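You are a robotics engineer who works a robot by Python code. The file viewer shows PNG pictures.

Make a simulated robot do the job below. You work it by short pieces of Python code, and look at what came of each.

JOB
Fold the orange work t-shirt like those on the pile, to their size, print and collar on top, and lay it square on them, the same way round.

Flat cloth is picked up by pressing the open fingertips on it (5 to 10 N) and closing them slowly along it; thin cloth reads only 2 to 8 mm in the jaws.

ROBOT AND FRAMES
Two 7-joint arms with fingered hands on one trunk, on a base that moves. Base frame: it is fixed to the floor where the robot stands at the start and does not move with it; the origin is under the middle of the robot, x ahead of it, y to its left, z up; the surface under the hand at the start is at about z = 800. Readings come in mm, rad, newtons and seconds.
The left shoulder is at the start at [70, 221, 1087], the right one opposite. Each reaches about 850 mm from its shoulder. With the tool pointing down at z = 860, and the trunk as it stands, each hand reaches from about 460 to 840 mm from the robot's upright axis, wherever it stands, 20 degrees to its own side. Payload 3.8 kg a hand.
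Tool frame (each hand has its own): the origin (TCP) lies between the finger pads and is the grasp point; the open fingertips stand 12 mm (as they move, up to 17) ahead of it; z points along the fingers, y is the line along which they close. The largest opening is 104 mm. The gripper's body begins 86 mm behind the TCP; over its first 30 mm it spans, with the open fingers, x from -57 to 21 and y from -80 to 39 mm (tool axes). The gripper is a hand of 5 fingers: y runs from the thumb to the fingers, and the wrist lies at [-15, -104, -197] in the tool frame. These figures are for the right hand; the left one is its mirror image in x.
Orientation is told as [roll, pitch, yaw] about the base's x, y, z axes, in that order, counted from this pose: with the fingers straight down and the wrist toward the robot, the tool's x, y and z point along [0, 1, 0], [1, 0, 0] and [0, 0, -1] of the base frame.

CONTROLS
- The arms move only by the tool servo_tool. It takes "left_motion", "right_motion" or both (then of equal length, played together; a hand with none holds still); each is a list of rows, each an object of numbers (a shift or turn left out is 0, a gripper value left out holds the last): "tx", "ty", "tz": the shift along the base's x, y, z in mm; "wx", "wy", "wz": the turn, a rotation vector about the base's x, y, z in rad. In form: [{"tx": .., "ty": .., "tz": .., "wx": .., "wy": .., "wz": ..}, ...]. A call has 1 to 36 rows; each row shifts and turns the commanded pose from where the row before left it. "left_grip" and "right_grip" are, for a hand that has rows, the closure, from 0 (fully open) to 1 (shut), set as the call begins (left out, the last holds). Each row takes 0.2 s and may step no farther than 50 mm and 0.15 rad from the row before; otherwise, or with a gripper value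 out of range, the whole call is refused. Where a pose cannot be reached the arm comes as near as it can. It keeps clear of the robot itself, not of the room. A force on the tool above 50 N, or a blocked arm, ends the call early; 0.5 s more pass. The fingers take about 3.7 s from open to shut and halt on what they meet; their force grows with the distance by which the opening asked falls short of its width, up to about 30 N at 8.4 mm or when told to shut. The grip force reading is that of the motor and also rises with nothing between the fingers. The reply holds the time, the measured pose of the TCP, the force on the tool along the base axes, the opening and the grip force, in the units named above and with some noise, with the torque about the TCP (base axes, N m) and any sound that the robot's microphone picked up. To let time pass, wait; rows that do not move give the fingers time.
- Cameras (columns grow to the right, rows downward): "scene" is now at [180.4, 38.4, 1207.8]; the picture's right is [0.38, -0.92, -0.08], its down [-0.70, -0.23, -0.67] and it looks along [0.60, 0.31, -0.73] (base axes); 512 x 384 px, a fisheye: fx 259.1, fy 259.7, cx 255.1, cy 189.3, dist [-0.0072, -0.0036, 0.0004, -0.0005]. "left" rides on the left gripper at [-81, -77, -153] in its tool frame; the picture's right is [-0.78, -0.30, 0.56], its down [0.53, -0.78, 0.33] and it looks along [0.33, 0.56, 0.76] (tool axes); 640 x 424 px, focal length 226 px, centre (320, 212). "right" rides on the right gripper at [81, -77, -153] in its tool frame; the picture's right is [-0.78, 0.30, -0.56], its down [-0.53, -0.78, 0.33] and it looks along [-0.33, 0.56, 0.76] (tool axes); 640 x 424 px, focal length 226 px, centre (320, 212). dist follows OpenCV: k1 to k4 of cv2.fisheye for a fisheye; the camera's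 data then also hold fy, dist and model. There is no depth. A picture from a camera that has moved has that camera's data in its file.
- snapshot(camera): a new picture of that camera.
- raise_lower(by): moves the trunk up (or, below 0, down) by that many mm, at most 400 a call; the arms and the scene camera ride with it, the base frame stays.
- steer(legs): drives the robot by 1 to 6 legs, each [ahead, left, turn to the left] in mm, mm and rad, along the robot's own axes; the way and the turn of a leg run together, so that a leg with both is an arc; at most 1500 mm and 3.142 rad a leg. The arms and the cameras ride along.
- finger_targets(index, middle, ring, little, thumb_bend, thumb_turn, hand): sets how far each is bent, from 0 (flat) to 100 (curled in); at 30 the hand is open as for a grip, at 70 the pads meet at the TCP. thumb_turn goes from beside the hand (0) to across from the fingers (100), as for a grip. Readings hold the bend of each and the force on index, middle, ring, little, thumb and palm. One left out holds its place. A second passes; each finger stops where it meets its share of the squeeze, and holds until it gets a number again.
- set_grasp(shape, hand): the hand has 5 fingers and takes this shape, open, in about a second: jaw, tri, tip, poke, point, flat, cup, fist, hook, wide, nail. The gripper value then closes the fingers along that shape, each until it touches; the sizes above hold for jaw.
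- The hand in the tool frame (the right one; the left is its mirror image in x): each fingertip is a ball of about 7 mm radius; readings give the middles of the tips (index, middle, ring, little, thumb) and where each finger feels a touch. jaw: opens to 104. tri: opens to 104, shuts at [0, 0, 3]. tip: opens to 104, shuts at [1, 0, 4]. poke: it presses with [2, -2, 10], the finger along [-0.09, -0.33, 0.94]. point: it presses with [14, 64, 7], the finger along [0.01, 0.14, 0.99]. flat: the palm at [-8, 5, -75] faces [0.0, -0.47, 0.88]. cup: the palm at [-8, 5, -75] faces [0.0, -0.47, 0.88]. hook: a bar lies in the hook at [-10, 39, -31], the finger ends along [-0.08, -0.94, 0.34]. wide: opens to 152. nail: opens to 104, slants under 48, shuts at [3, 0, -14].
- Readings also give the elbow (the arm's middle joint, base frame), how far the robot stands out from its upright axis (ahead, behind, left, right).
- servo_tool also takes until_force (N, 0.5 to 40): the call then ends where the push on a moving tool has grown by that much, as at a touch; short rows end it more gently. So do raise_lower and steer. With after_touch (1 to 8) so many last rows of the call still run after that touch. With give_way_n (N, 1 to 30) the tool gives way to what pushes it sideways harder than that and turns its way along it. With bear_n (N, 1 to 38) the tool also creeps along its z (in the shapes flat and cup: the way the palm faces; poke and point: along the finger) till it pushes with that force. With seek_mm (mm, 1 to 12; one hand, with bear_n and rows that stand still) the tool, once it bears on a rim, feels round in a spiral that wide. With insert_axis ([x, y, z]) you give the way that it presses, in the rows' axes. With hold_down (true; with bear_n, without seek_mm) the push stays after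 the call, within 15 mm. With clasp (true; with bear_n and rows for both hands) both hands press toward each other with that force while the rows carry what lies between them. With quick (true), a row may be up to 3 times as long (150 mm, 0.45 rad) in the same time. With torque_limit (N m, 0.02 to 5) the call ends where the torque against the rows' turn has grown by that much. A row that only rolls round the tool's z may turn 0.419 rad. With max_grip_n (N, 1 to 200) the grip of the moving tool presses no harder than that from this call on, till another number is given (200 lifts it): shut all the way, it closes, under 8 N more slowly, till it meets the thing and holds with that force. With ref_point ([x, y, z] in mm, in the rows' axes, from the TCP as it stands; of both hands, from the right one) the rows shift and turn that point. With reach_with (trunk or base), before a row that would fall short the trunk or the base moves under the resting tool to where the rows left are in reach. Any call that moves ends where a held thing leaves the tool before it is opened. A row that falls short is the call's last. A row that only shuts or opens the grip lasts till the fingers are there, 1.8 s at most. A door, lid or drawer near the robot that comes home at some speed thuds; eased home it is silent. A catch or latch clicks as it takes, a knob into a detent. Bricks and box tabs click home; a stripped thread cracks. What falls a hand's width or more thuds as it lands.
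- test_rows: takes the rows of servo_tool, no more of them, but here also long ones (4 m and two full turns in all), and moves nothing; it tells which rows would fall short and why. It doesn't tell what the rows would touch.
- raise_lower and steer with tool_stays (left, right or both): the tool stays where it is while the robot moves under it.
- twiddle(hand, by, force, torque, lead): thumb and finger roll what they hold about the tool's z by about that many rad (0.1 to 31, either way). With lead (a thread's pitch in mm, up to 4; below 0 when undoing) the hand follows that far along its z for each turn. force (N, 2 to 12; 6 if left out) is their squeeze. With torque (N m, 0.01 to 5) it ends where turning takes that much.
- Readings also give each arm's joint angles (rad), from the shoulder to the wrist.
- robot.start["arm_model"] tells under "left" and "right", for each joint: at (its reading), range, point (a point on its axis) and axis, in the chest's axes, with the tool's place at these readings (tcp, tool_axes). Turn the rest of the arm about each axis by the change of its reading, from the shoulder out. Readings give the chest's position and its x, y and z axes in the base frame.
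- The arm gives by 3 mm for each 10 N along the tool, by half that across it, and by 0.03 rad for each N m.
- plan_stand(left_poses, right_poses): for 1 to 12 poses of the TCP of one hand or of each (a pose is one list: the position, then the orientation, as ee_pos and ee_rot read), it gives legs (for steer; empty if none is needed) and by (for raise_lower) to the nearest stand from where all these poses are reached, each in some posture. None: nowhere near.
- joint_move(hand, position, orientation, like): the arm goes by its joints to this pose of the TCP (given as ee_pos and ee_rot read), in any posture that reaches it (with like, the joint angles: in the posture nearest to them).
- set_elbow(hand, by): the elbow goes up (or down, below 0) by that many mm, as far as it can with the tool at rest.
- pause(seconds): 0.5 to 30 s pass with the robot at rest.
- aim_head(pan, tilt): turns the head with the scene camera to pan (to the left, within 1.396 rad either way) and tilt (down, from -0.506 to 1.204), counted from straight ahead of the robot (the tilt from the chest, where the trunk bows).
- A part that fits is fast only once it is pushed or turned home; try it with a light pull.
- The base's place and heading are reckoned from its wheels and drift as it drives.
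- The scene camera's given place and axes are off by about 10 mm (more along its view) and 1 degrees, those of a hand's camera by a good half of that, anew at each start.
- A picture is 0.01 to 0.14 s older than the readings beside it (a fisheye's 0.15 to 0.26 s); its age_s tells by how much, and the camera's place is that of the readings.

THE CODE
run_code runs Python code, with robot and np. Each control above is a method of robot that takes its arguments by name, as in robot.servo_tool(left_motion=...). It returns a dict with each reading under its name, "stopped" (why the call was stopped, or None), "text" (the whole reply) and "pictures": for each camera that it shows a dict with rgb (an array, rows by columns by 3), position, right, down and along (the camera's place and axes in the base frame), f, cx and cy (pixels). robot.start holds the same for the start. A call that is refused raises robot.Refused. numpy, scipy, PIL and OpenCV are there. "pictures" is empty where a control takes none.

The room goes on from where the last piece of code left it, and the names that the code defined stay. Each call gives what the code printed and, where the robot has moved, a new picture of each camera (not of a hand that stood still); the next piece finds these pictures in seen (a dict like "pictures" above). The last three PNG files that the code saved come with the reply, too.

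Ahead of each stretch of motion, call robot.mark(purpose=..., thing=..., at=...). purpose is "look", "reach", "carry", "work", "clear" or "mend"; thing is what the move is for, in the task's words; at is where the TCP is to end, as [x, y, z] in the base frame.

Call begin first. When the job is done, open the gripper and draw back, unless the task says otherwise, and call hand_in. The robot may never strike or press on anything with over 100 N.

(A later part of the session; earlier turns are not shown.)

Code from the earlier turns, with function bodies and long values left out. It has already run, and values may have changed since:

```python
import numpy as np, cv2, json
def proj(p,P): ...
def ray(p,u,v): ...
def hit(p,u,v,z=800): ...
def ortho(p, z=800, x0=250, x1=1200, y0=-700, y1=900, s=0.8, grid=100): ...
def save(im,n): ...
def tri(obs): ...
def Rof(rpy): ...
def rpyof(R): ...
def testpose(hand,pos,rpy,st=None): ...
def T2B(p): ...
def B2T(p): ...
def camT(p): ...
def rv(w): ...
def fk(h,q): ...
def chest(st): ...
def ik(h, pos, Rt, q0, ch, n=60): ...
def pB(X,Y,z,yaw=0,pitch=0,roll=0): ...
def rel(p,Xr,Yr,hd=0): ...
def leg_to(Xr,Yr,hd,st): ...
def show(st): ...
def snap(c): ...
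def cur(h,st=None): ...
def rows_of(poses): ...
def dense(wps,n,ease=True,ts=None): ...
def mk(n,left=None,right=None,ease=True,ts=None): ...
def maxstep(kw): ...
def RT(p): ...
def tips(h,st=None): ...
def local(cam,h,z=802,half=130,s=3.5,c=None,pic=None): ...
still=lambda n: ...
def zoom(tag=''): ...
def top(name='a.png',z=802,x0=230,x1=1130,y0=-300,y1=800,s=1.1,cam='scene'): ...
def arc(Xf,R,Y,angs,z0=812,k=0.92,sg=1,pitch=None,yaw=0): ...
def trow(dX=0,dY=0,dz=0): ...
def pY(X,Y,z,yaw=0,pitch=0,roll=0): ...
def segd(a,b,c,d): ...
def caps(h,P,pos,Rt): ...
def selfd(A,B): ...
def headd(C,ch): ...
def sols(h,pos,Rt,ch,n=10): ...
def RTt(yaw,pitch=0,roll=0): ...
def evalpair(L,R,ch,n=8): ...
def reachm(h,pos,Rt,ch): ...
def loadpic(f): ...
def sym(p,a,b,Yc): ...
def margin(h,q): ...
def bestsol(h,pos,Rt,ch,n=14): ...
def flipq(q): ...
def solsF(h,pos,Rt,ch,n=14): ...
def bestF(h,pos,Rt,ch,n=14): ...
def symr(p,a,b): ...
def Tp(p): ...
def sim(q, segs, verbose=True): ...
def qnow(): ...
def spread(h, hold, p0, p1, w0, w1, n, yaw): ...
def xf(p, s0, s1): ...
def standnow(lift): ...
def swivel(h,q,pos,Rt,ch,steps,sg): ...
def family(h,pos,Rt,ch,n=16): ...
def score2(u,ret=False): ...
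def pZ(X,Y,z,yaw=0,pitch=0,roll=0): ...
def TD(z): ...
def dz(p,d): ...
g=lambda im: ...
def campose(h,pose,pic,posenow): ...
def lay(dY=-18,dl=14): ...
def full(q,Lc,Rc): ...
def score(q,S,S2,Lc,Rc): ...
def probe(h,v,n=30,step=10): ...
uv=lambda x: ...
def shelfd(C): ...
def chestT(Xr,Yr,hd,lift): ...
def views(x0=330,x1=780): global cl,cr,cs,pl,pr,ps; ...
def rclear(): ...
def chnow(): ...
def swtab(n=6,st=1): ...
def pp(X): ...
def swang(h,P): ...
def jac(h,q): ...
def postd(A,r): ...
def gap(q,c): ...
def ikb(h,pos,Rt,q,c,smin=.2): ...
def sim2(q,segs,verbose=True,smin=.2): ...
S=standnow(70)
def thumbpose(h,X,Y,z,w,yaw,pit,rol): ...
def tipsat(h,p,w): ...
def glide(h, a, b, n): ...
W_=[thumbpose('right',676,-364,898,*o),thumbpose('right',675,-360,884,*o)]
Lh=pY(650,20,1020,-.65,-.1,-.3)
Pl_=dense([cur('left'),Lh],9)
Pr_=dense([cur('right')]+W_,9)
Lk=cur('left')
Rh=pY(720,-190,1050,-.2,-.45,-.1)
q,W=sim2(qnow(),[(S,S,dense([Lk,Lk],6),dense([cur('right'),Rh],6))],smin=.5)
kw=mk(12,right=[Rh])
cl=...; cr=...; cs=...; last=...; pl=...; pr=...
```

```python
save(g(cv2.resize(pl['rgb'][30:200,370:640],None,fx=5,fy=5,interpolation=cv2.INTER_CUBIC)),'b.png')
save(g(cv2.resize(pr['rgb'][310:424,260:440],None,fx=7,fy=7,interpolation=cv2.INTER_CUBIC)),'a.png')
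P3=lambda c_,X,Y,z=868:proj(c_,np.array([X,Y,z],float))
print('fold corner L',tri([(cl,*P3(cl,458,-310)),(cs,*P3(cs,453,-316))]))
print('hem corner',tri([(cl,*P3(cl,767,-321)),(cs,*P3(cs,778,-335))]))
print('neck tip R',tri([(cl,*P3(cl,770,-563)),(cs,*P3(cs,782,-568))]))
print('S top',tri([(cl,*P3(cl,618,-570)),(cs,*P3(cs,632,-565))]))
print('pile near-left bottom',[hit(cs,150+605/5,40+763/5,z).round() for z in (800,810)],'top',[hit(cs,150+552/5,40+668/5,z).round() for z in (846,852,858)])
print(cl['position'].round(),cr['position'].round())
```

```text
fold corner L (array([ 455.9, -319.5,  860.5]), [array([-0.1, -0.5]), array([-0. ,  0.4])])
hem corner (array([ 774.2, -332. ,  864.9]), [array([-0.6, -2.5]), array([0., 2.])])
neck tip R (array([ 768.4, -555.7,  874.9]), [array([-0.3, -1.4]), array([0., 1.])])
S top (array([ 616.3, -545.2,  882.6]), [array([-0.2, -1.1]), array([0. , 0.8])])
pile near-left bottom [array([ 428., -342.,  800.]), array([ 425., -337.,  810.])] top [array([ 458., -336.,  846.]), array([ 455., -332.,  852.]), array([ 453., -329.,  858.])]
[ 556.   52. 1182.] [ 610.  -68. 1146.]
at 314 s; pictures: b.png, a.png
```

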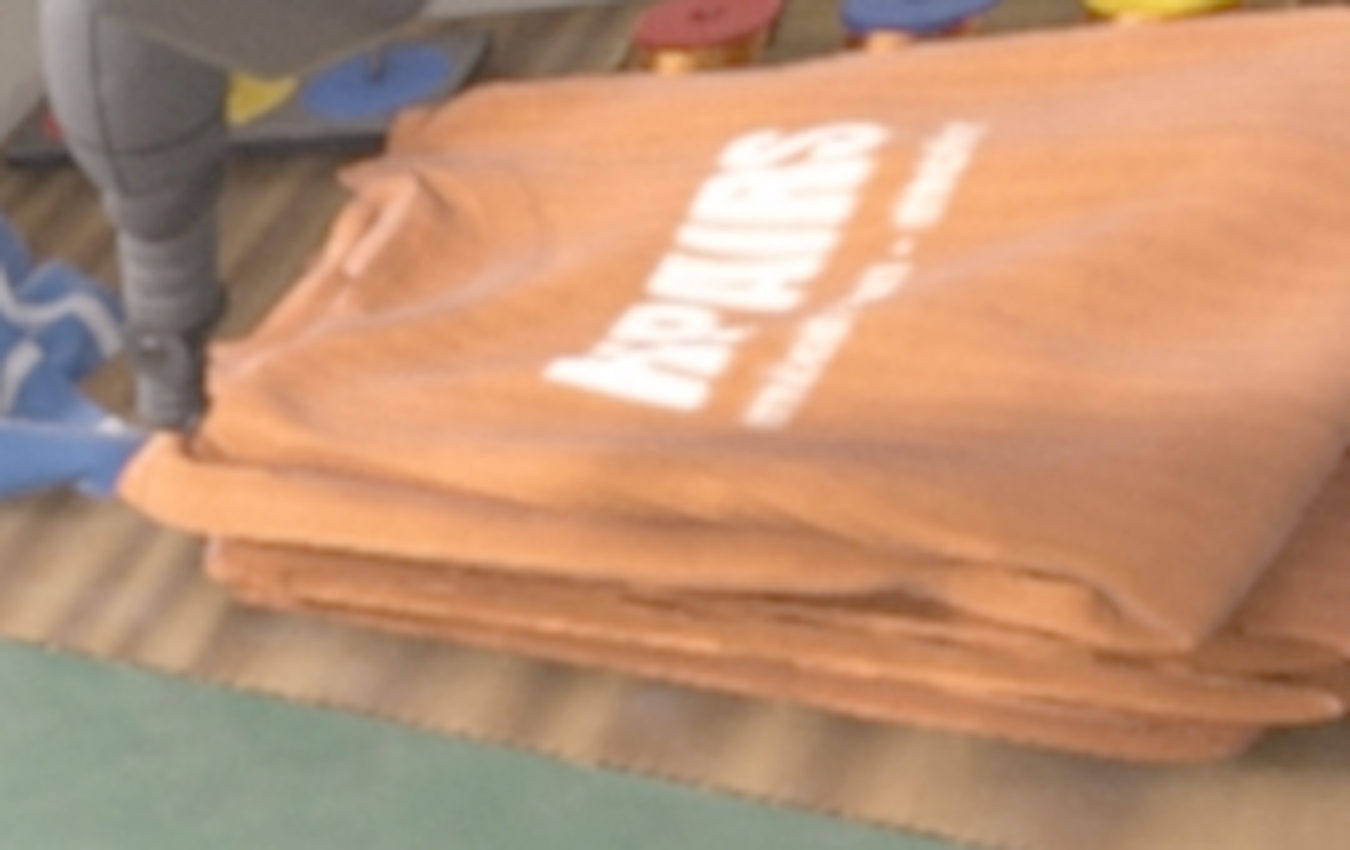

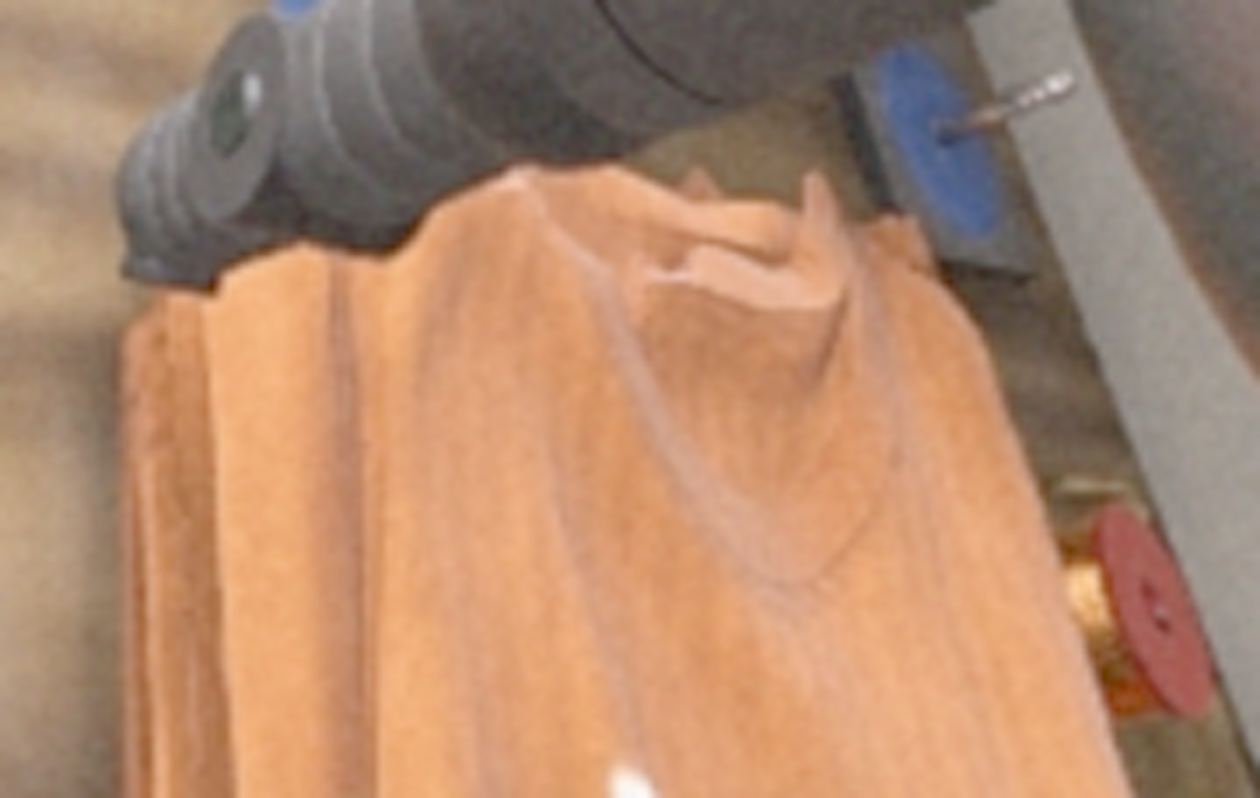

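```python
Lc,Rc=cur('left'),cur('right');S=standnow(70)
print([hit(cs,150+u/5,40+v/5,862).round() for u,v in ((530,668),(600,642),(690,600))])
for St in [(160,120,-.345,70),(160,180,-.345,70),(160,150,-.5,70),(160,150,-.345,150),(160,200,-.5,150),(160,120,-.2,150)]:
  for ori in [(-.25,-.16,-.05),(-.45,-.16,-.1)]:
    S0=St[:3]+(70,);La_,Ra_=xf(Lc,S,S0),xf(Rc,S,S0);d=St[3]-70;La_,Ra_=dz(La_,d),dz(Ra_,d)
    T1=pY(470,-345,930,*ori);T2=pY(455,-362,876,*ori);T3=pY(428,-370,880,*ori)
    q,W=sim2(qnow(),[(St,St,dense([La_,La_],8),dense([Ra_,T1],8)),(St,St,dense([La_,La_],3),dense([T1,T2,T3],3))],False,smin=.3)
    c=chestT(*St);P=fk('right',q['right'])[2]
    print(St,ori,[(round(float(w['mg']),2),round(w['err']),round(w['self']),min(G)) for w,G in W],q['right'].round(2),round(swang('right',P),2),(c[1]@P[3]+c[0]).round())
```

```text
[array([ 457., -320.,  862.]), array([ 446., -350.,  862.]), array([ 436., -393.,  862.])]
(160, 120, -0.345, 70) (-0.25, -0.16, -0.05) [(0.16, 0, 77, 18), (0.2, 0, 338, 30)] [-0.56  0.96  0.55  2.29  0.81 -0.93  0.29] 1.11 [ -30. -310. 1029.]
(160, 120, -0.345, 70) (-0.45, -0.16, -0.1) [(0.14, 0, 77, 18), (0.15, 0, 338, 21)] [-0.5   1.01  0.43  2.36  0.52 -1.08  0.65] 1.13 [ -19. -320. 1031.]
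(160, 180, -0.345, 70) (-0.25, -0.16, -0.05) [(0.24, 0, 77, 73), (0.25, 0, 338, 50)] [-0.5   0.99  0.59  2.11  0.99 -0.9   0.1 ] 1.1 [ -21. -258. 1031.]
(160, 180, -0.345, 70) (-0.45, -0.16, -0.1) [(0.23, 0, 77, 77), (0.25, 0, 338, 84)] [-0.47  1.    0.51  2.19  0.67 -1.    0.46] 1.11 [ -16. -261. 1029.]
(160, 150, -0.5, 70) (-0.25, -0.16, -0.05) [(0.25, 0, 77, 59), (0.25, 0, 338, 50)] [-0.09  1.25  0.04  2.11  0.9  -0.81  0.36] 1.3 [ -31. -314. 1070.]
(160, 150, -0.5, 70) (-0.45, -0.16, -0.1) [(0.25, 0, 77, 63), (0.25, 0, 338, 63)] [ 0.03  1.18 -0.08  2.18  0.6  -1.01  0.66] 1.23 [ -20. -311. 1049.]
(160, 150, -0.345, 150) (-0.25, -0.16, -0.05) [(0.33, 0, 77, 38), (0.33, 0, 338, 38)] [-0.27  1.69 -0.35  2.    0.25 -0.36  1.35] 2.0 [  39. -351. 1263.]
(160, 150, -0.345, 150) (-0.45, -0.16, -0.1) [(0.33, 0, 77, 42), (0.33, 0, 338, 38)] [-0.33  1.53 -0.2   2.07  0.27 -0.69  1.3 ] 1.79 [  25. -346. 1221.]
(160, 200, -0.5, 150) (-0.25, -0.16, -0.05) [(0.33, 0, 77, 92), (0.33, 0, 338, 50)] [ 0.25  1.21 -0.51  1.73  0.97 -0.56  0.19] 1.42 [ -13. -263. 1139.]
(160, 200, -0.5, 150) (-0.45, -0.16, -0.1) [(0.33, 0, 77, 120), (0.33, 0, 338, 87)] [ 0.22  1.15 -0.48  1.82  0.56 -0.74  0.62] 1.34 [ -10. -256. 1123.]
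(160, 120, -0.2, 150) (-0.25, -0.16, -0.05) [(0.19, 0, 77, -3), (0.28, 0, 338, 3)] [ 0.1   1.87 -0.92  2.16 -0.24 -0.45  1.99] 2.26 [  94. -384. 1315.]
(160, 120, -0.2, 150) (-0.45, -0.16, -0.1) [(0.17, 0, 77, -2), (0.23, 0, 338, 0)] [-0.15  1.88 -0.66  2.22 -0.04 -0.73  1.97] 2.25 [ 117. -387. 1314.]
at 314 s; pictures: none, as the robot has not moved
```

```python
robot.mark(purpose='mend',thing='near left corner of the t-shirt (square it with the pile)',at=[float(v) for v in T2B([455,-362,876])])
last=robot.steer(legs=[leg_to(158,185,-.42,last)]);show(last)
S=standnow(70);Lk=cur('left');ori=(-.3,-.16,-.06)
T0=pY(560,-230,1000,-.28,-.28,-.08);T1=pY(458,-355,925,*ori)
P=dense([cur('right'),T0,T1],20,True,ts=[0,.55,1])
q,W=sim2(qnow(),[(S,S,dense([Lk,Lk],20),P)],smin=.3)
rows=rows_of(P);print(maxstep({'right_motion':rows}),robot.test_rows(right_motion=rows)['text'][:200])
ps=snap('scene');cs=camT(ps);save(g(ortho(cs,z=862,x0=350,x1=810,y0=-670,y1=-250,s=2.4,grid=25)),'a.png')
```

```text
t 316.8 stopped None
left T [ 643.9  182.1 1020.5] rpyT [-0.305 -0.103 -0.725] F [-0.6, -0.1, 0.0] w 97.2 gf 0.1 ff [0.0, 0.0, 0.0, 0.0, 0.0, 0.0] q [1.054, 1.485, -0.826, 2.262, 1.492, -0.894, 0.581] elb [ 450.  609. 1154.]
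right T [ 696.9  -32.7 1050. ] rpyT [-0.105 -0.454 -0.276] F [0.6, 1.1, -0.6] w 99.0 gf 0.0 ff [0.0, 0.0, 0.1, 0.1, 0.0, 0.1] q [1.058, 0.176, -0.876, 1.836, 0.012, -1.555, 0.759] elb [ 316. -164. 1008.]
base [155.4 186.2   0. ] -0.421 chest [ 159.  181. 1170.] [ 0.971 -0.207 -0.122] [-242.0, 214.0] [650.0, 360.0, 580.0, 360.0]
{'mg': 0.25, 'err': 0.3, 'self': 76.57} [219, 208, 196, 184, 171, 158, 146, 135, 125, 115, 107, 101, 97, 94, 92, 92, 93, 94, 96, 93, 86] 
   L [ 1.06  1.47 -0.82  2.26  1.48 -0.91  0.59] [ 454.  610. 1150.]  R [-0.01  1.1   0.19  2.08  0.9  -1.06  0.28] [   9. -279. 1034.]
{'right_motion': (np.float64(26.0), np.float64(0.02))} every row is in reach
right fingertips at the last pose, as now bent (base frame): [[582.0, -249.0, 931.0], [580.0, -266.0, 931.0], [579.0, -282.0, 936.0], [571.0, -294.0, 954.0], [465.0, -244.0, 913.
at 317 s; pictures: scene, right, left, a.png
```

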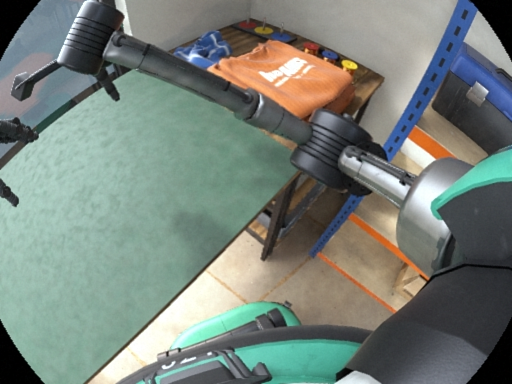

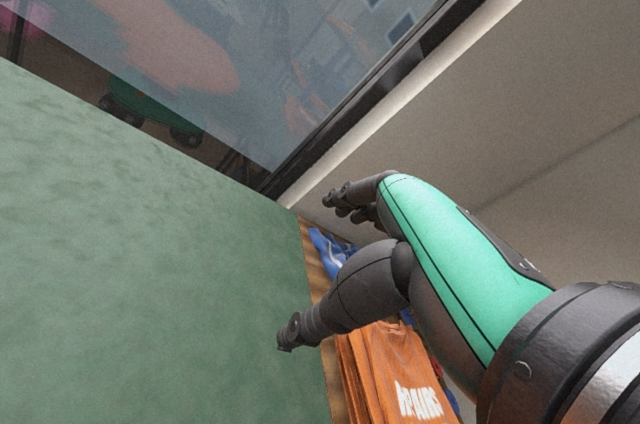

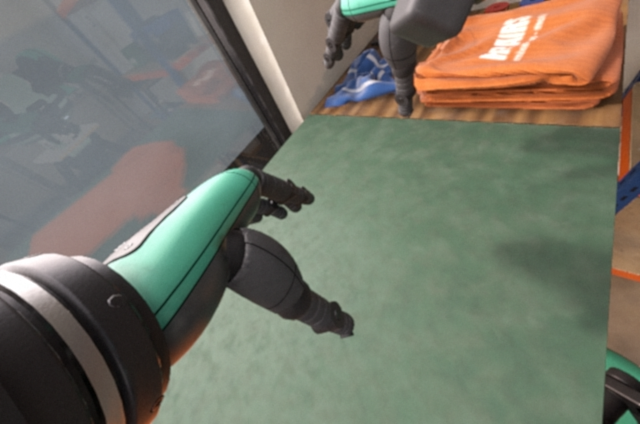

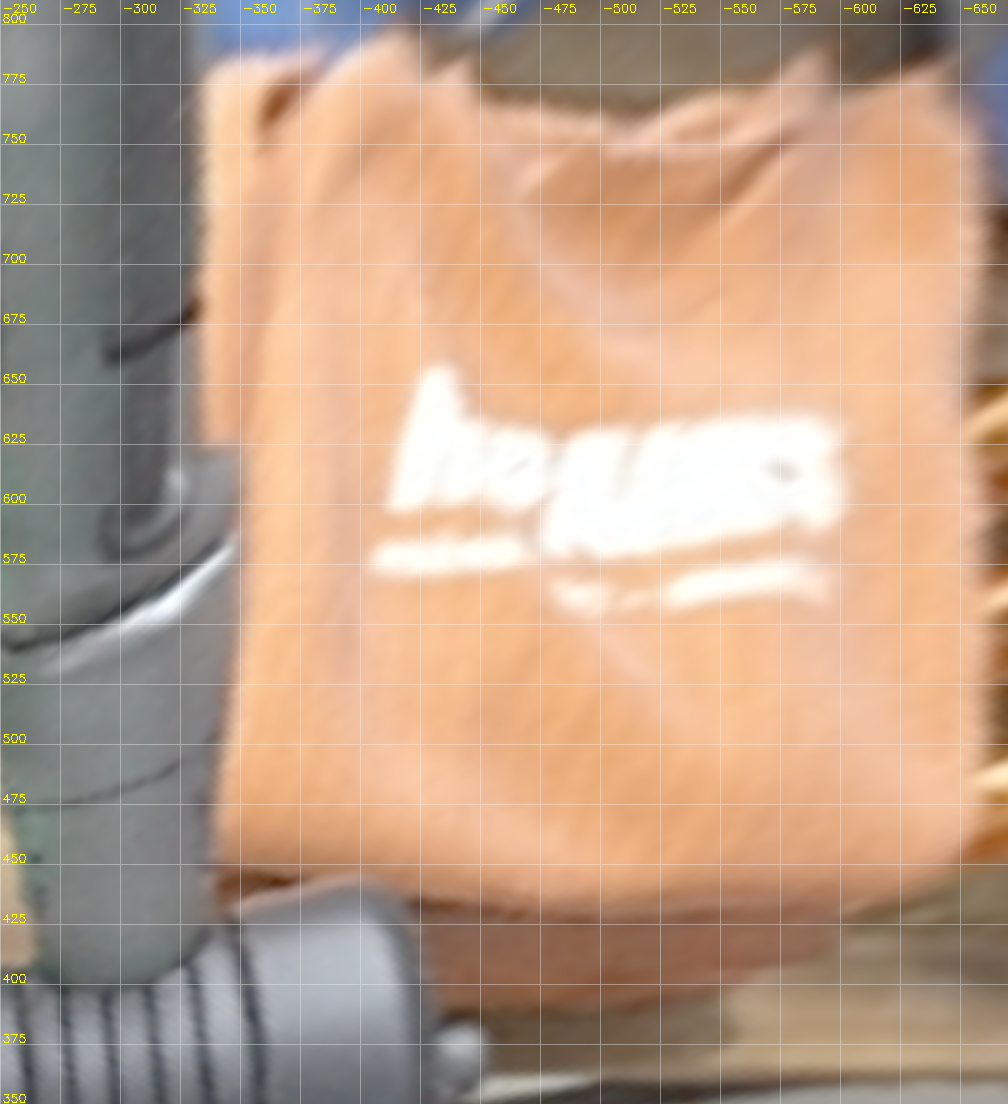

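```python
last=robot.servo_tool(right_motion=rows,right_grip=1-30/104);show(last);print('gap',gap(last['right_joint angles'],chnow()),tips('right').round())
pr=snap('right');pl=snap('left');ps=snap('scene');cr,cl,cs=camT(pr),camT(pl),camT(ps)
save(np.hstack([g(ortho(c_,z=860,x0=370,x1=810,y0=-560,y1=-270,s=2.6,grid=20)) for c_ in (cr,cs)]),'a.png');print(cr['position'].round())
```

```text
t 323.9 stopped None
left T [ 643.6  182.3 1020.6] rpyT [-0.305 -0.103 -0.725] F [-0.7, 0.0, -0.2] w 97.2 gf 0.1 ff [0.0, 0.0, 0.1, 0.0, 0.0, 0.1] q [1.054, 1.485, -0.826, 2.262, 1.492, -0.894, 0.581] elb [ 450.  609. 1154.]
right T [ 457.4 -355.3  925.1] rpyT [-0.063 -0.162 -0.303] F [-0.1, 0.7, -0.4] w 28.2 gf 0.2 ff [0.0, 0.0, 0.0, 0.0, 0.1, 0.0] q [-0.047, 1.203, 0.159, 2.089, 0.915, -0.981, 0.368] elb [   2. -291. 1061.]
base [155.4 186.1   0. ] -0.421 chest [ 159.  181. 1170.] [ 0.971 -0.207 -0.122] [-242.0, 214.0] [550.0, 360.0, 580.0, 570.0]
gap 84.61094180924749 [[ 479. -356.  925.]
 [ 475. -373.  925.]
 [ 471. -389.  929.]
 [ 464. -402.  943.]
 [ 435. -348.  919.]]
[ 390. -238. 1058.]
at 324 s; pictures: scene, right, a.png
```

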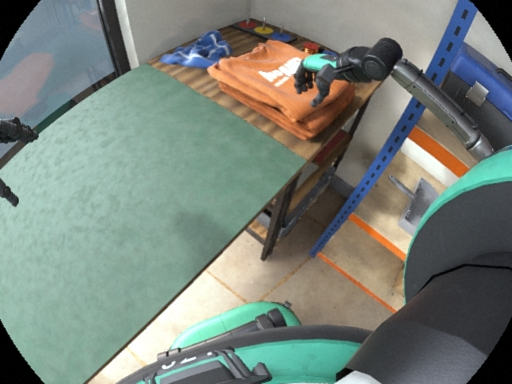

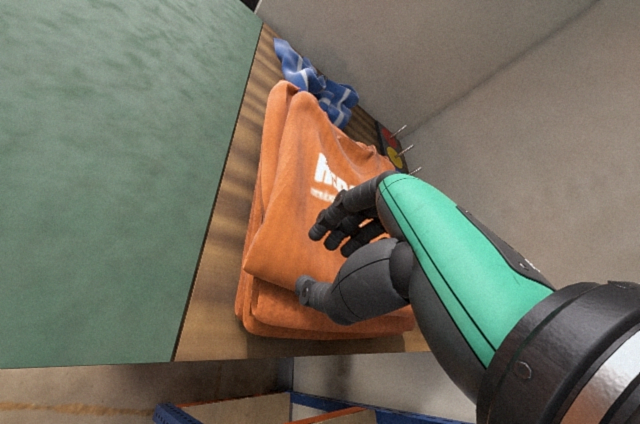

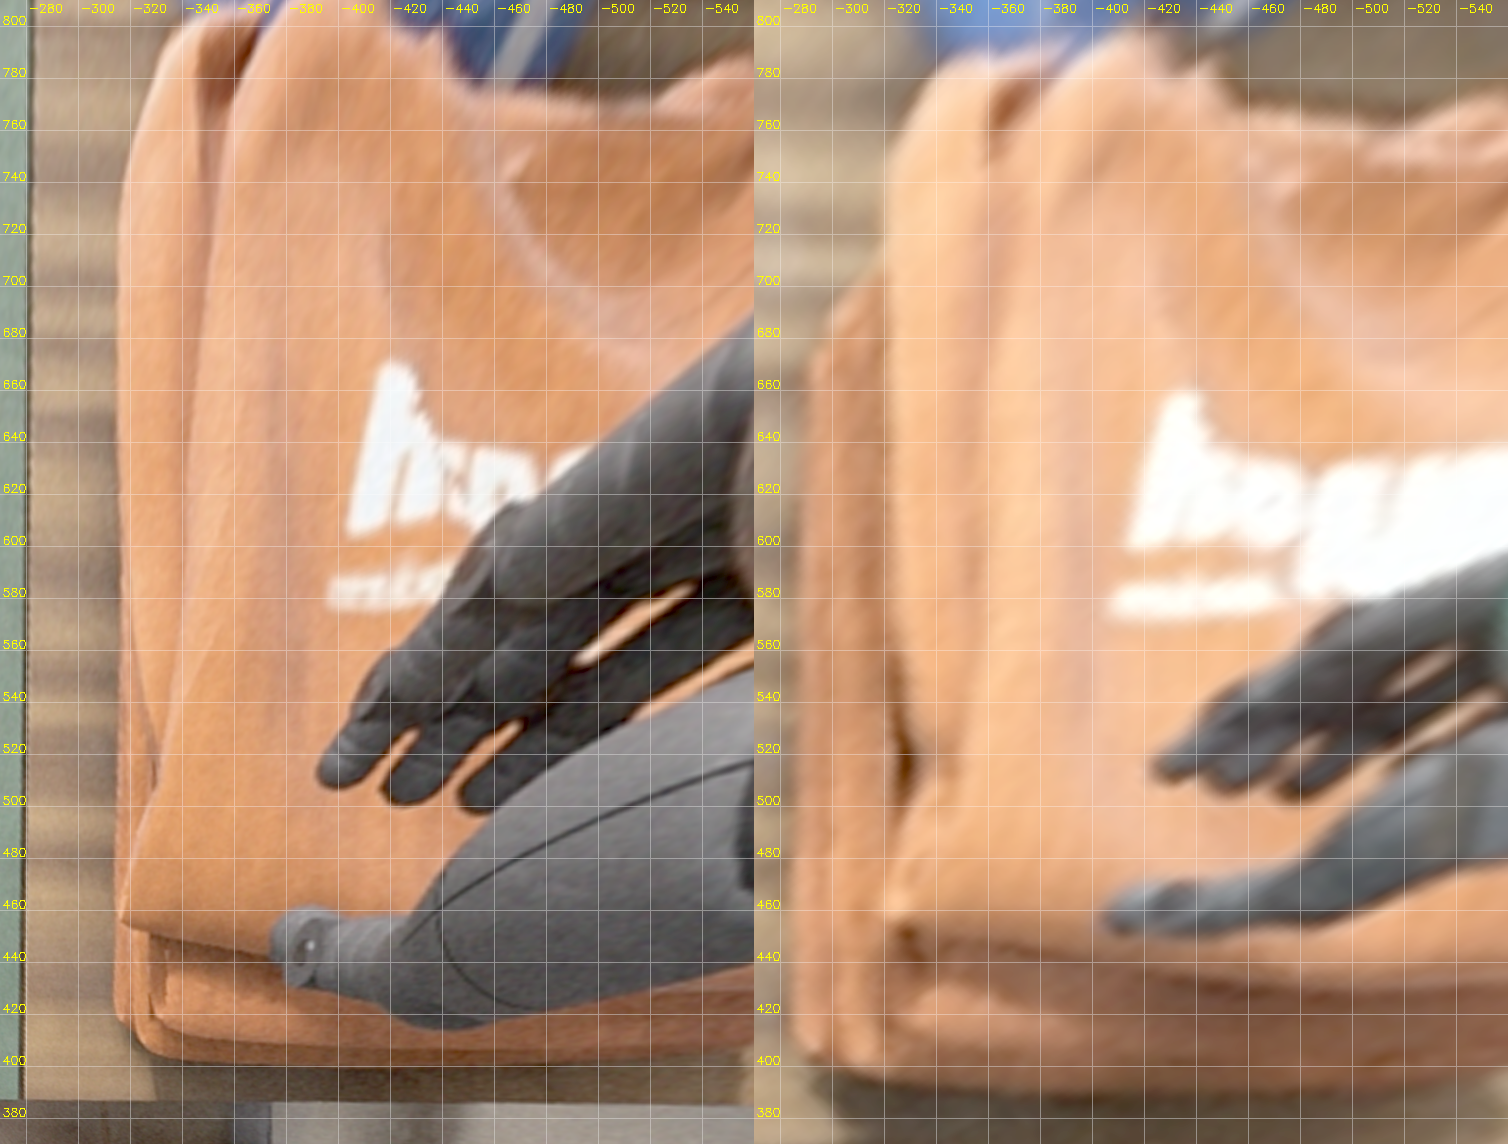

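```python
T2=pY(454,-362,882,-.24,-.17,-.03)
last=robot.servo_tool(**mk(6,right=[T2]));show(last)
last=robot.servo_tool(right_motion=still(4),bear_n=4.5);show(last);print('gap',gap(last['right_joint angles'],chnow()),tips('right').round(1))
pr=snap('right');ps=snap('scene');cr,cs=camT(pr),camT(ps)
save(g(cv2.resize(pr['rgb'][150:390,170:450],None,fx=4.4,fy=4.4,interpolation=cv2.INTER_CUBIC)),'a.png')
save(g(cv2.resize(ps['rgb'][30:160,190:380],None,fx=6.5,fy=6.5,interpolation=cv2.INTER_CUBIC)),'b.png')
```

```text
t 328.1 stopped None
left T [ 643.6  182.3 1020.6] rpyT [-0.305 -0.103 -0.725] F [-0.9, 0.0, -0.3] w 97.2 gf 0.0 ff [0.0, 0.1, 0.0, 0.1, 0.0, 0.0] q [1.054, 1.485, -0.826, 2.262, 1.492, -0.894, 0.581] elb [ 450.  609. 1154.]
right T [ 454.4 -362.   882.7] rpyT [-0.028 -0.166 -0.237] F [0.2, 0.7, 0.5] w 28.2 gf 0.0 ff [0.1, 0.0, 0.0, 0.1, 0.1, 0.0] q [-0.108, 1.161, 0.141, 1.998, 0.991, -0.845, 0.201] elb [  -5. -284. 1049.]
base [155.4 186.1   0. ] -0.421 chest [ 159.  181. 1170.] [ 0.971 -0.207 -0.121] [-242.0, 214.0] [550.0, 360.0, 580.0, 560.0]
t 329.4 stopped None
left T [ 643.5  182.5 1020.8] rpyT [-0.305 -0.103 -0.725] F [-0.7, -0.1, -0.2] w 97.2 gf 0.0 ff [0.0, 0.0, 0.1, 0.0, 0.0, 0.1] q [1.054, 1.485, -0.826, 2.262, 1.492, -0.894, 0.581] elb [ 450.  609. 1154.]
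right T [ 455.  -362.3  878.9] rpyT [-0.028 -0.168 -0.237] F [-0.8, 0.9, 2.3] w 28.8 gf 0.1 ff [0.1, 0.0, 0.1, 0.0, 0.0, 0.0] q [-0.101, 1.155, 0.127, 1.991, 0.981, -0.836, 0.201] elb [  -3. -283. 1047.]
base [155.4 186.1   0. ] -0.421 chest [ 159.  181. 1170.] [ 0.971 -0.207 -0.121] [-242.0, 214.0] [550.0, 360.0, 580.0, 560.0]
gap 63.77117068660182 [[ 478.6 -362.2  878.9]
 [ 473.4 -378.3  878.2]
 [ 470.6 -394.9  882.4]
 [ 465.  -409.2  895.7]
 [ 432.7 -356.5  872.4]]
at 330 s; pictures: scene, right, a.png, b.png
```

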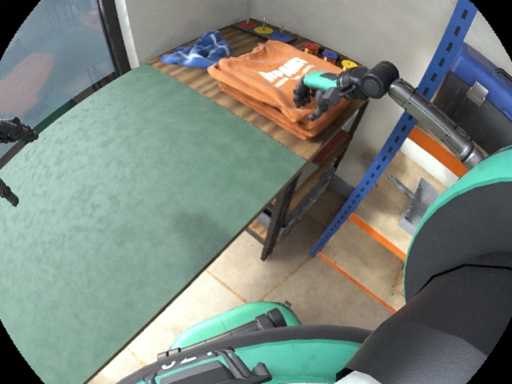

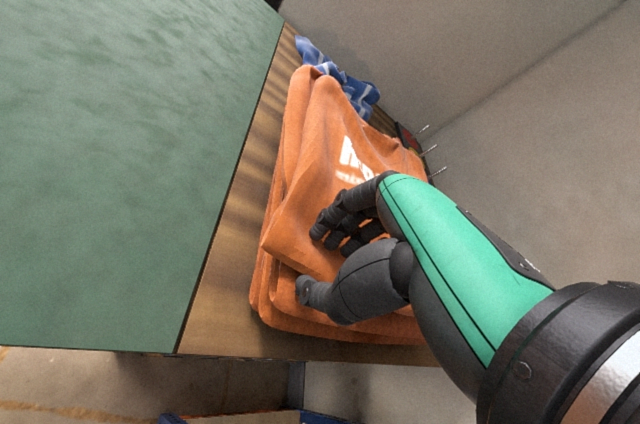

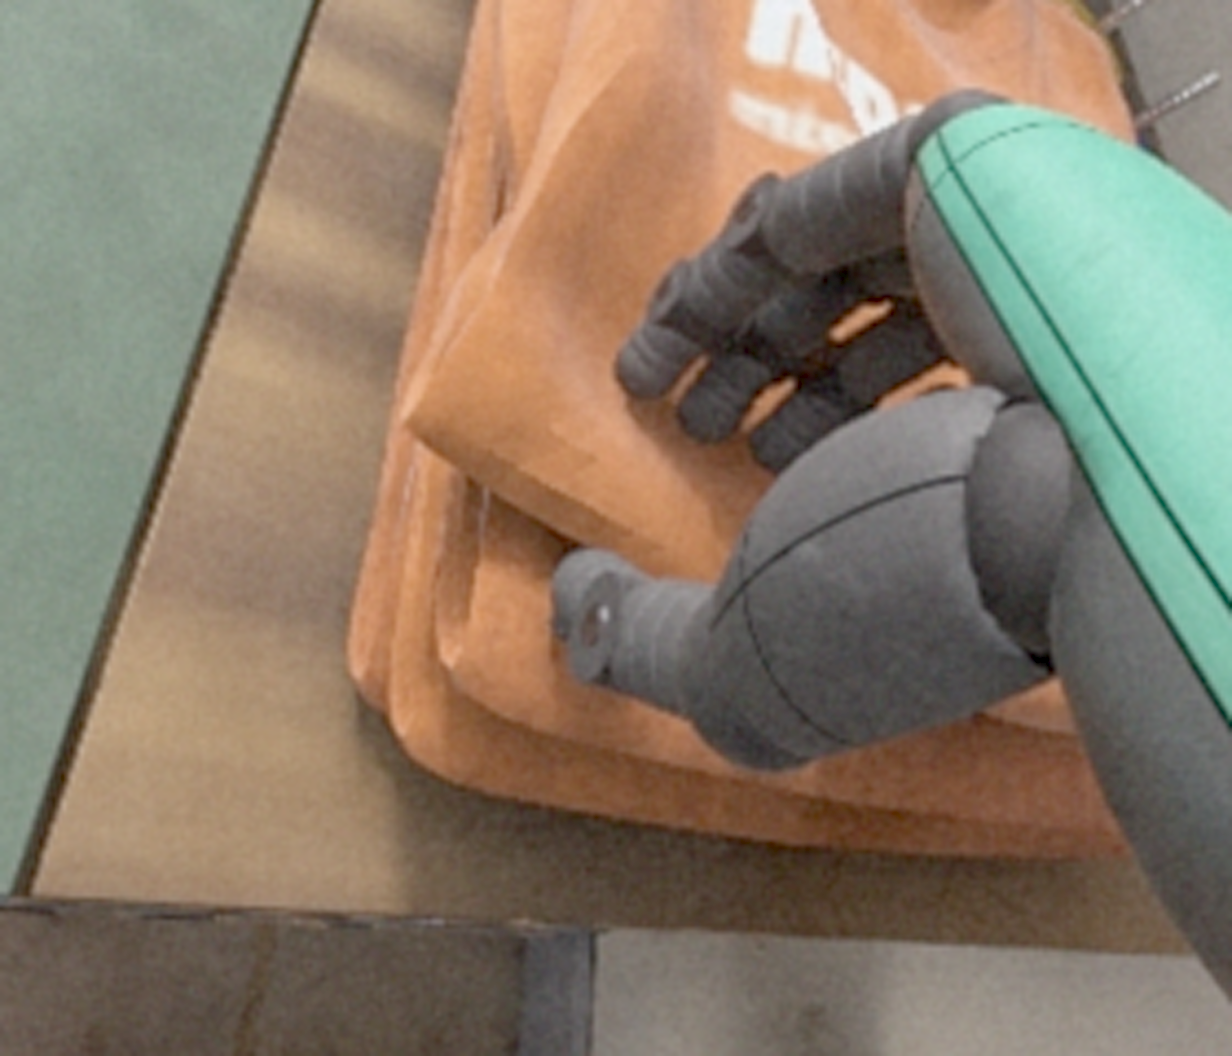

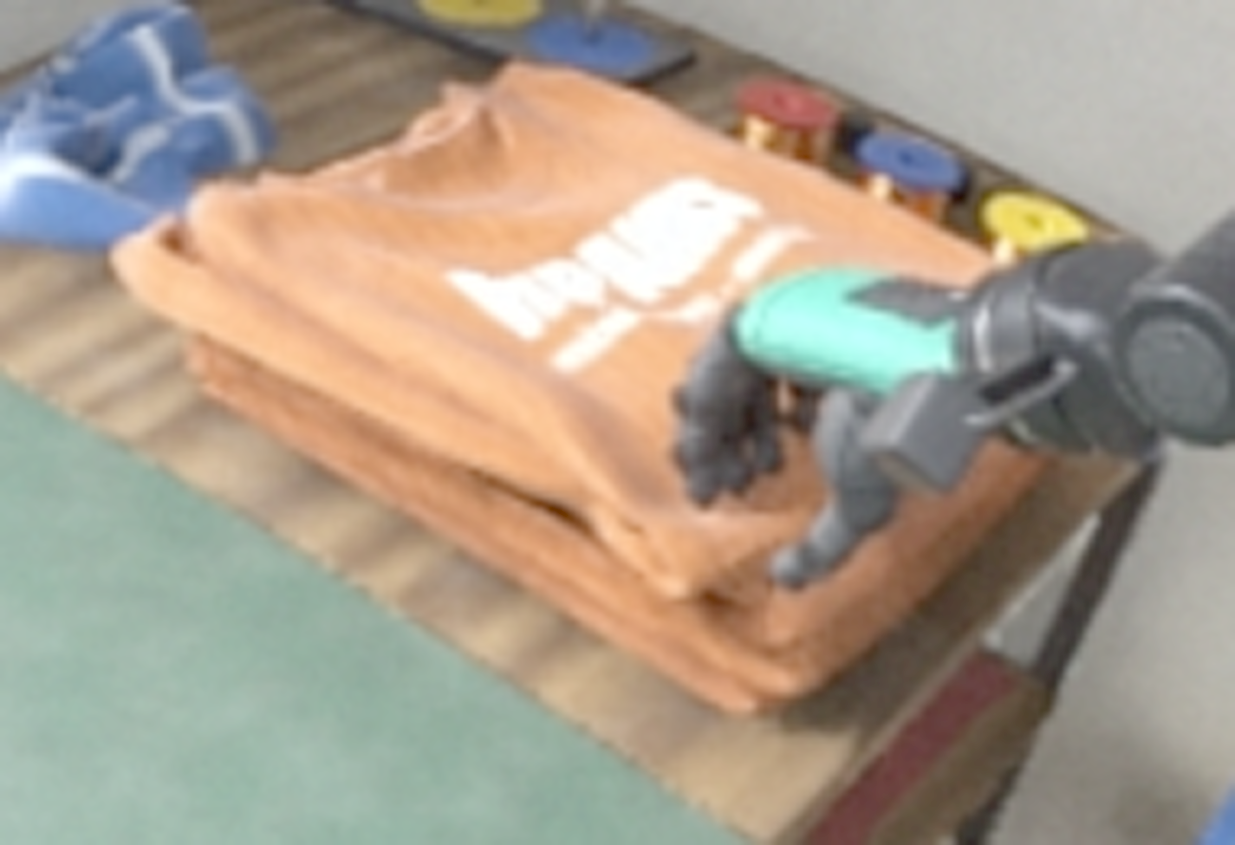

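```python
def fingerpose(X,Y,z,w,yaw,pit,rol):
    e=pY(0,0,0,yaw,pit,rol);return [float(v) for v in np.r_[T2B([X,Y,z])-RT(e)@np.array([0,(w/2+7.5),3.8]),e[3:]]]
pos,Rt=Tp(cur('right'));f0=pos+Rt@np.array([0,14.4+7.5,3.8]);print(f0.round(1))
a=np.r_[f0[0],f0[1],f0[2]-.5,28.8,-.237,-.24,-.03];b=np.r_[f0[0],f0[1],f0[2]-.5,2,-.237,-.25,-.03]
Pc=[cur('right'),fingerpose(*a)]+[fingerpose(*(a+(b-a)*i/5)) for i in range(1,6)]+[fingerpose(*b)]*3
e=b.copy();e[:3]+=[-27,-8,5];e[5]=-.18
e2=e.copy();e2[3]=30;e2[2]-=4
q,W=sim2(qnow(),[(S,S,dense([Lk,Lk],len(Pc)-1),Pc),(S,S,dense([Lk,Lk],4),dense([fingerpose(*b),fingerpose(*e),fingerpose(*e2)],4))],smin=.3)
if min(W[0][1])>35:
    last=robot.servo_tool(right_motion=rows_of(Pc),right_grip=1.0);show(last);print('gap',gap(last['right_joint angles'],chnow()),tips('right').round(1))
    pr=snap('right');ps=snap('scene');cr,cs=camT(pr),camT(ps)
    save(g(cv2.resize(pr['rgb'][150:390,170:450],None,fx=4.4,fy=4.4,interpolation=cv2.INTER_CUBIC)),'a.png')
    save(g(cv2.resize(ps['rgb'][30:160,190:380],None,fx=6.5,fy=6.5,interpolation=cv2.INTER_CUBIC)),'b.png')
```

```text
[ 476.5 -367.7  878.8]
{'mg': 0.25, 'err': 0.17, 'self': 338.2} [64, 60, 61, 62, 62, 63, 64, 64, 64, 64] 
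   L [ 1.06  1.47 -0.82  2.26  1.48 -0.91  0.59] [ 454.  610. 1150.]  R [-0.12  1.12  0.15  1.98  0.95 -0.75  0.19] [  -3. -275. 1037.]
{'mg': 0.25, 'err': 0.28, 'self': 338.2} [64, 54, 47, 44, 44] 
   L [ 1.06  1.47 -0.82  2.26  1.48 -0.91  0.59] [ 454.  610. 1150.]  R [-0.32  1.11  0.37  2.03  1.04 -0.82  0.1 ] [ -28. -266. 1044.]
t 334.3 stopped None
left T [ 643.2  182.3 1020.9] rpyT [-0.305 -0.103 -0.725] F [-1.0, 0.0, -0.1] w 97.2 gf 0.0 ff [0.0, 0.1, 0.1, 0.0, 0.0, 0.0] q [1.054, 1.485, -0.826, 2.262, 1.492, -0.894, 0.581] elb [ 450.  609. 1154.]
right T [ 467.1 -366.6  881.1] rpyT [-0.031 -0.255 -0.236] F [-1.1, -1.5, 4.5] w 0.0 gf 29.3 ff [0.1, 0.0, 0.0, 0.1, 0.0, 0.0] q [-0.106, 1.11, 0.131, 1.983, 0.935, -0.754, 0.188] elb [  -5. -276. 1036.]
base [155.4 186.1   0. ] -0.421 chest [ 159.  181. 1170.] [ 0.971 -0.207 -0.121] [-242.0, 214.0] [550.0, 360.0, 580.0, 560.0]
gap 61.936746627991525 [[ 475.8 -361.4  879.1]
 [ 470.3 -374.9  878.7]
 [ 461.3 -393.9  882.7]
 [ 455.3 -406.   893.8]
 [ 459.2 -363.4  876.7]]
at 335 s; pictures: scene, right, a.png, b.png
```

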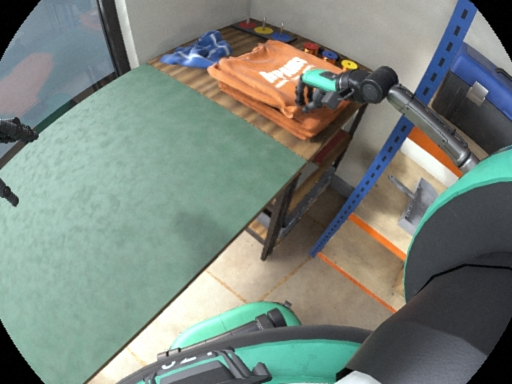

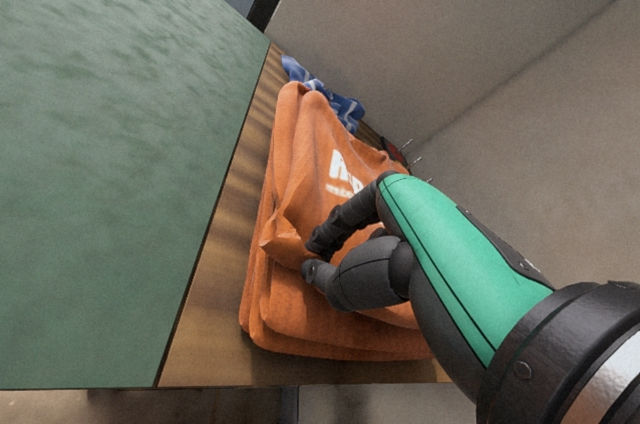

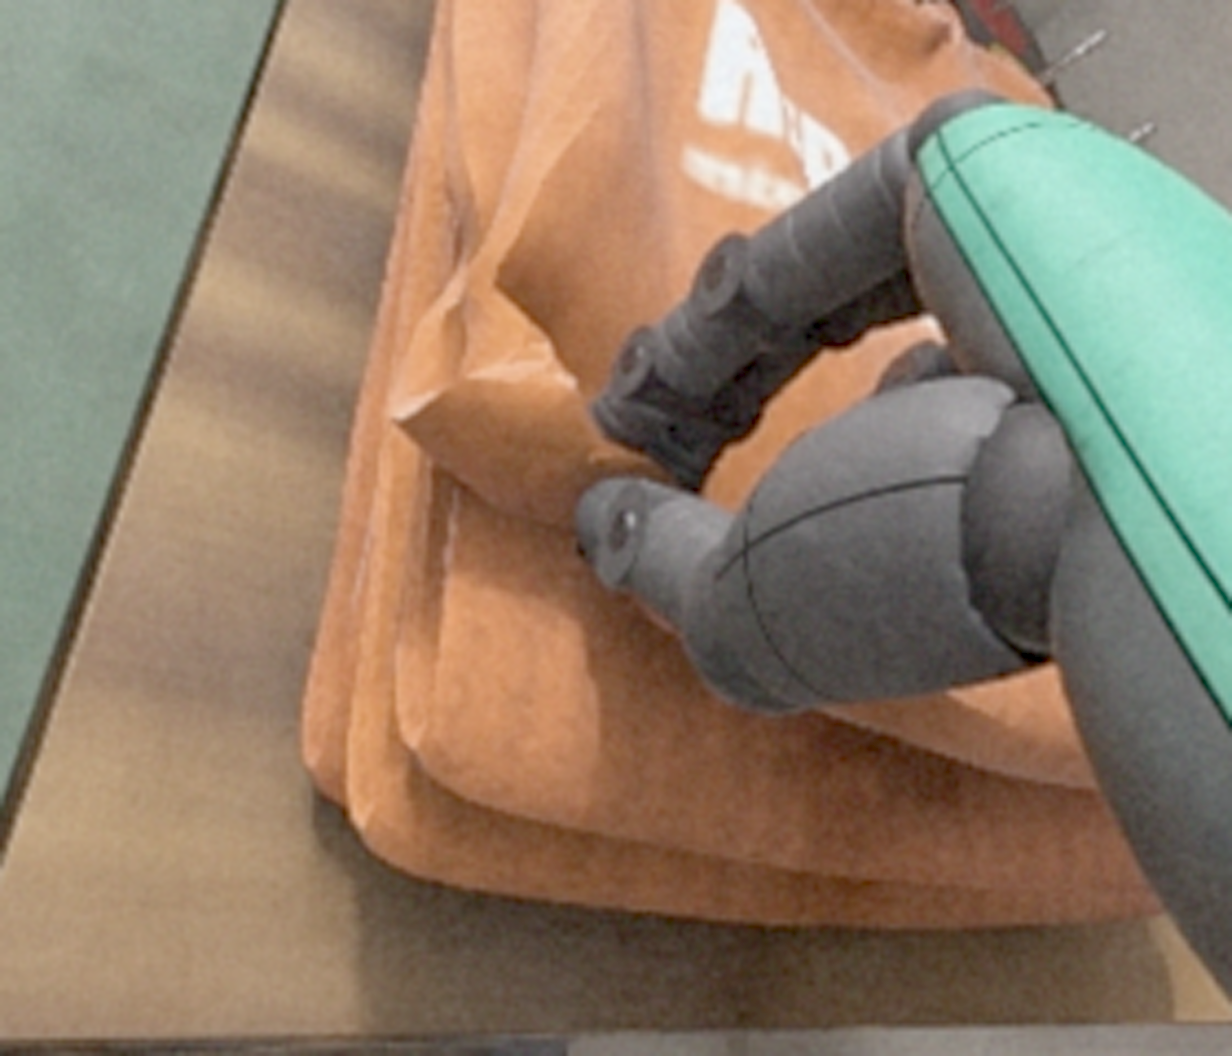

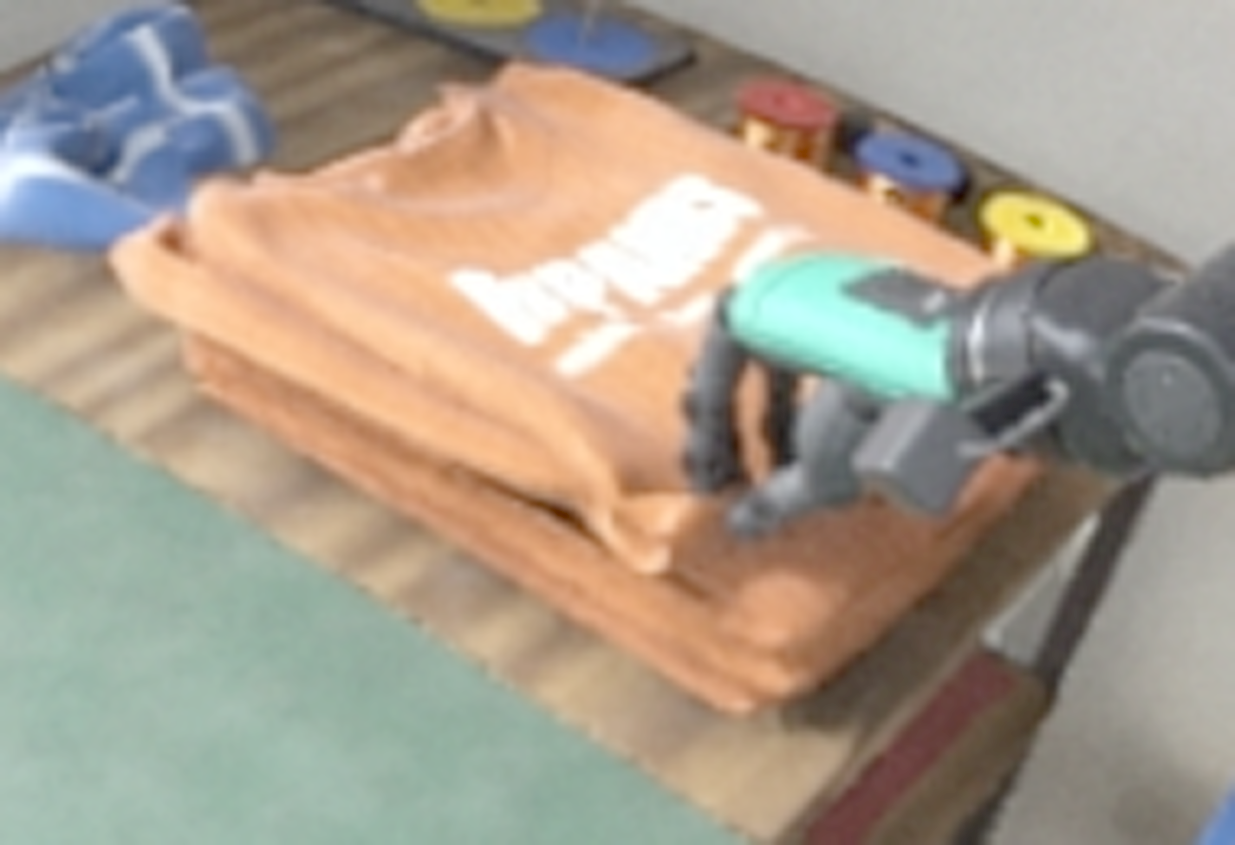

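```python
print(b, e, e2)
show(last)
print(cur('right'))
```

```text
[ 4.76536824e+02 -3.67651361e+02  8.78316886e+02  2.00000000e+00
 -2.37000000e-01 -2.50000000e-01 -3.00000000e-02] [ 4.49536824e+02 -3.75651361e+02  8.83316886e+02  2.00000000e+00
 -2.37000000e-01 -1.80000000e-01 -3.00000000e-02] [ 4.49536824e+02 -3.75651361e+02  8.79316886e+02  3.00000000e+01
 -2.37000000e-01 -1.80000000e-01 -3.00000000e-02]
t 334.3 stopped None
left T [ 643.2  182.3 1020.9] rpyT [-0.305 -0.103 -0.725] F [-1.0, 0.0, -0.1] w 97.2 gf 0.0 ff [0.0, 0.1, 0.1, 0.0, 0.0, 0.0] q [1.054, 1.485, -0.826, 2.262, 1.492, -0.894, 0.581] elb [ 450.  609. 1154.]
right T [ 467.1 -366.6  881.1] rpyT [-0.031 -0.255 -0.236] F [-1.1, -1.5, 4.5] w 0.0 gf 29.3 ff [0.1, 0.0, 0.0, 0.1, 0.0, 0.0] q [-0.106, 1.11, 0.131, 1.983, 0.935, -0.754, 0.188] elb [  -5. -276. 1036.]
base [155.4 186.1   0. ] -0.421 chest [ 159.  181. 1170.] [ 0.971 -0.207 -0.121] [-242.0, 214.0] [550.0, 360.0, 580.0, 560.0]
[534.5, -258.7, 881.1, -0.031, -0.255, -0.021]
at 335 s; pictures: none, as the robot has not moved
```

```python
views()
save(np.hstack([cv2.resize(g(ps['rgb']),(848,636)), cv2.resize(g(pr['rgb']),(960,636))]),'b.png')
print(gap(last['right_joint angles'],chnow()))
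```

```text
61.936746627991525
at 339 s; pictures: a.png, b.png
```

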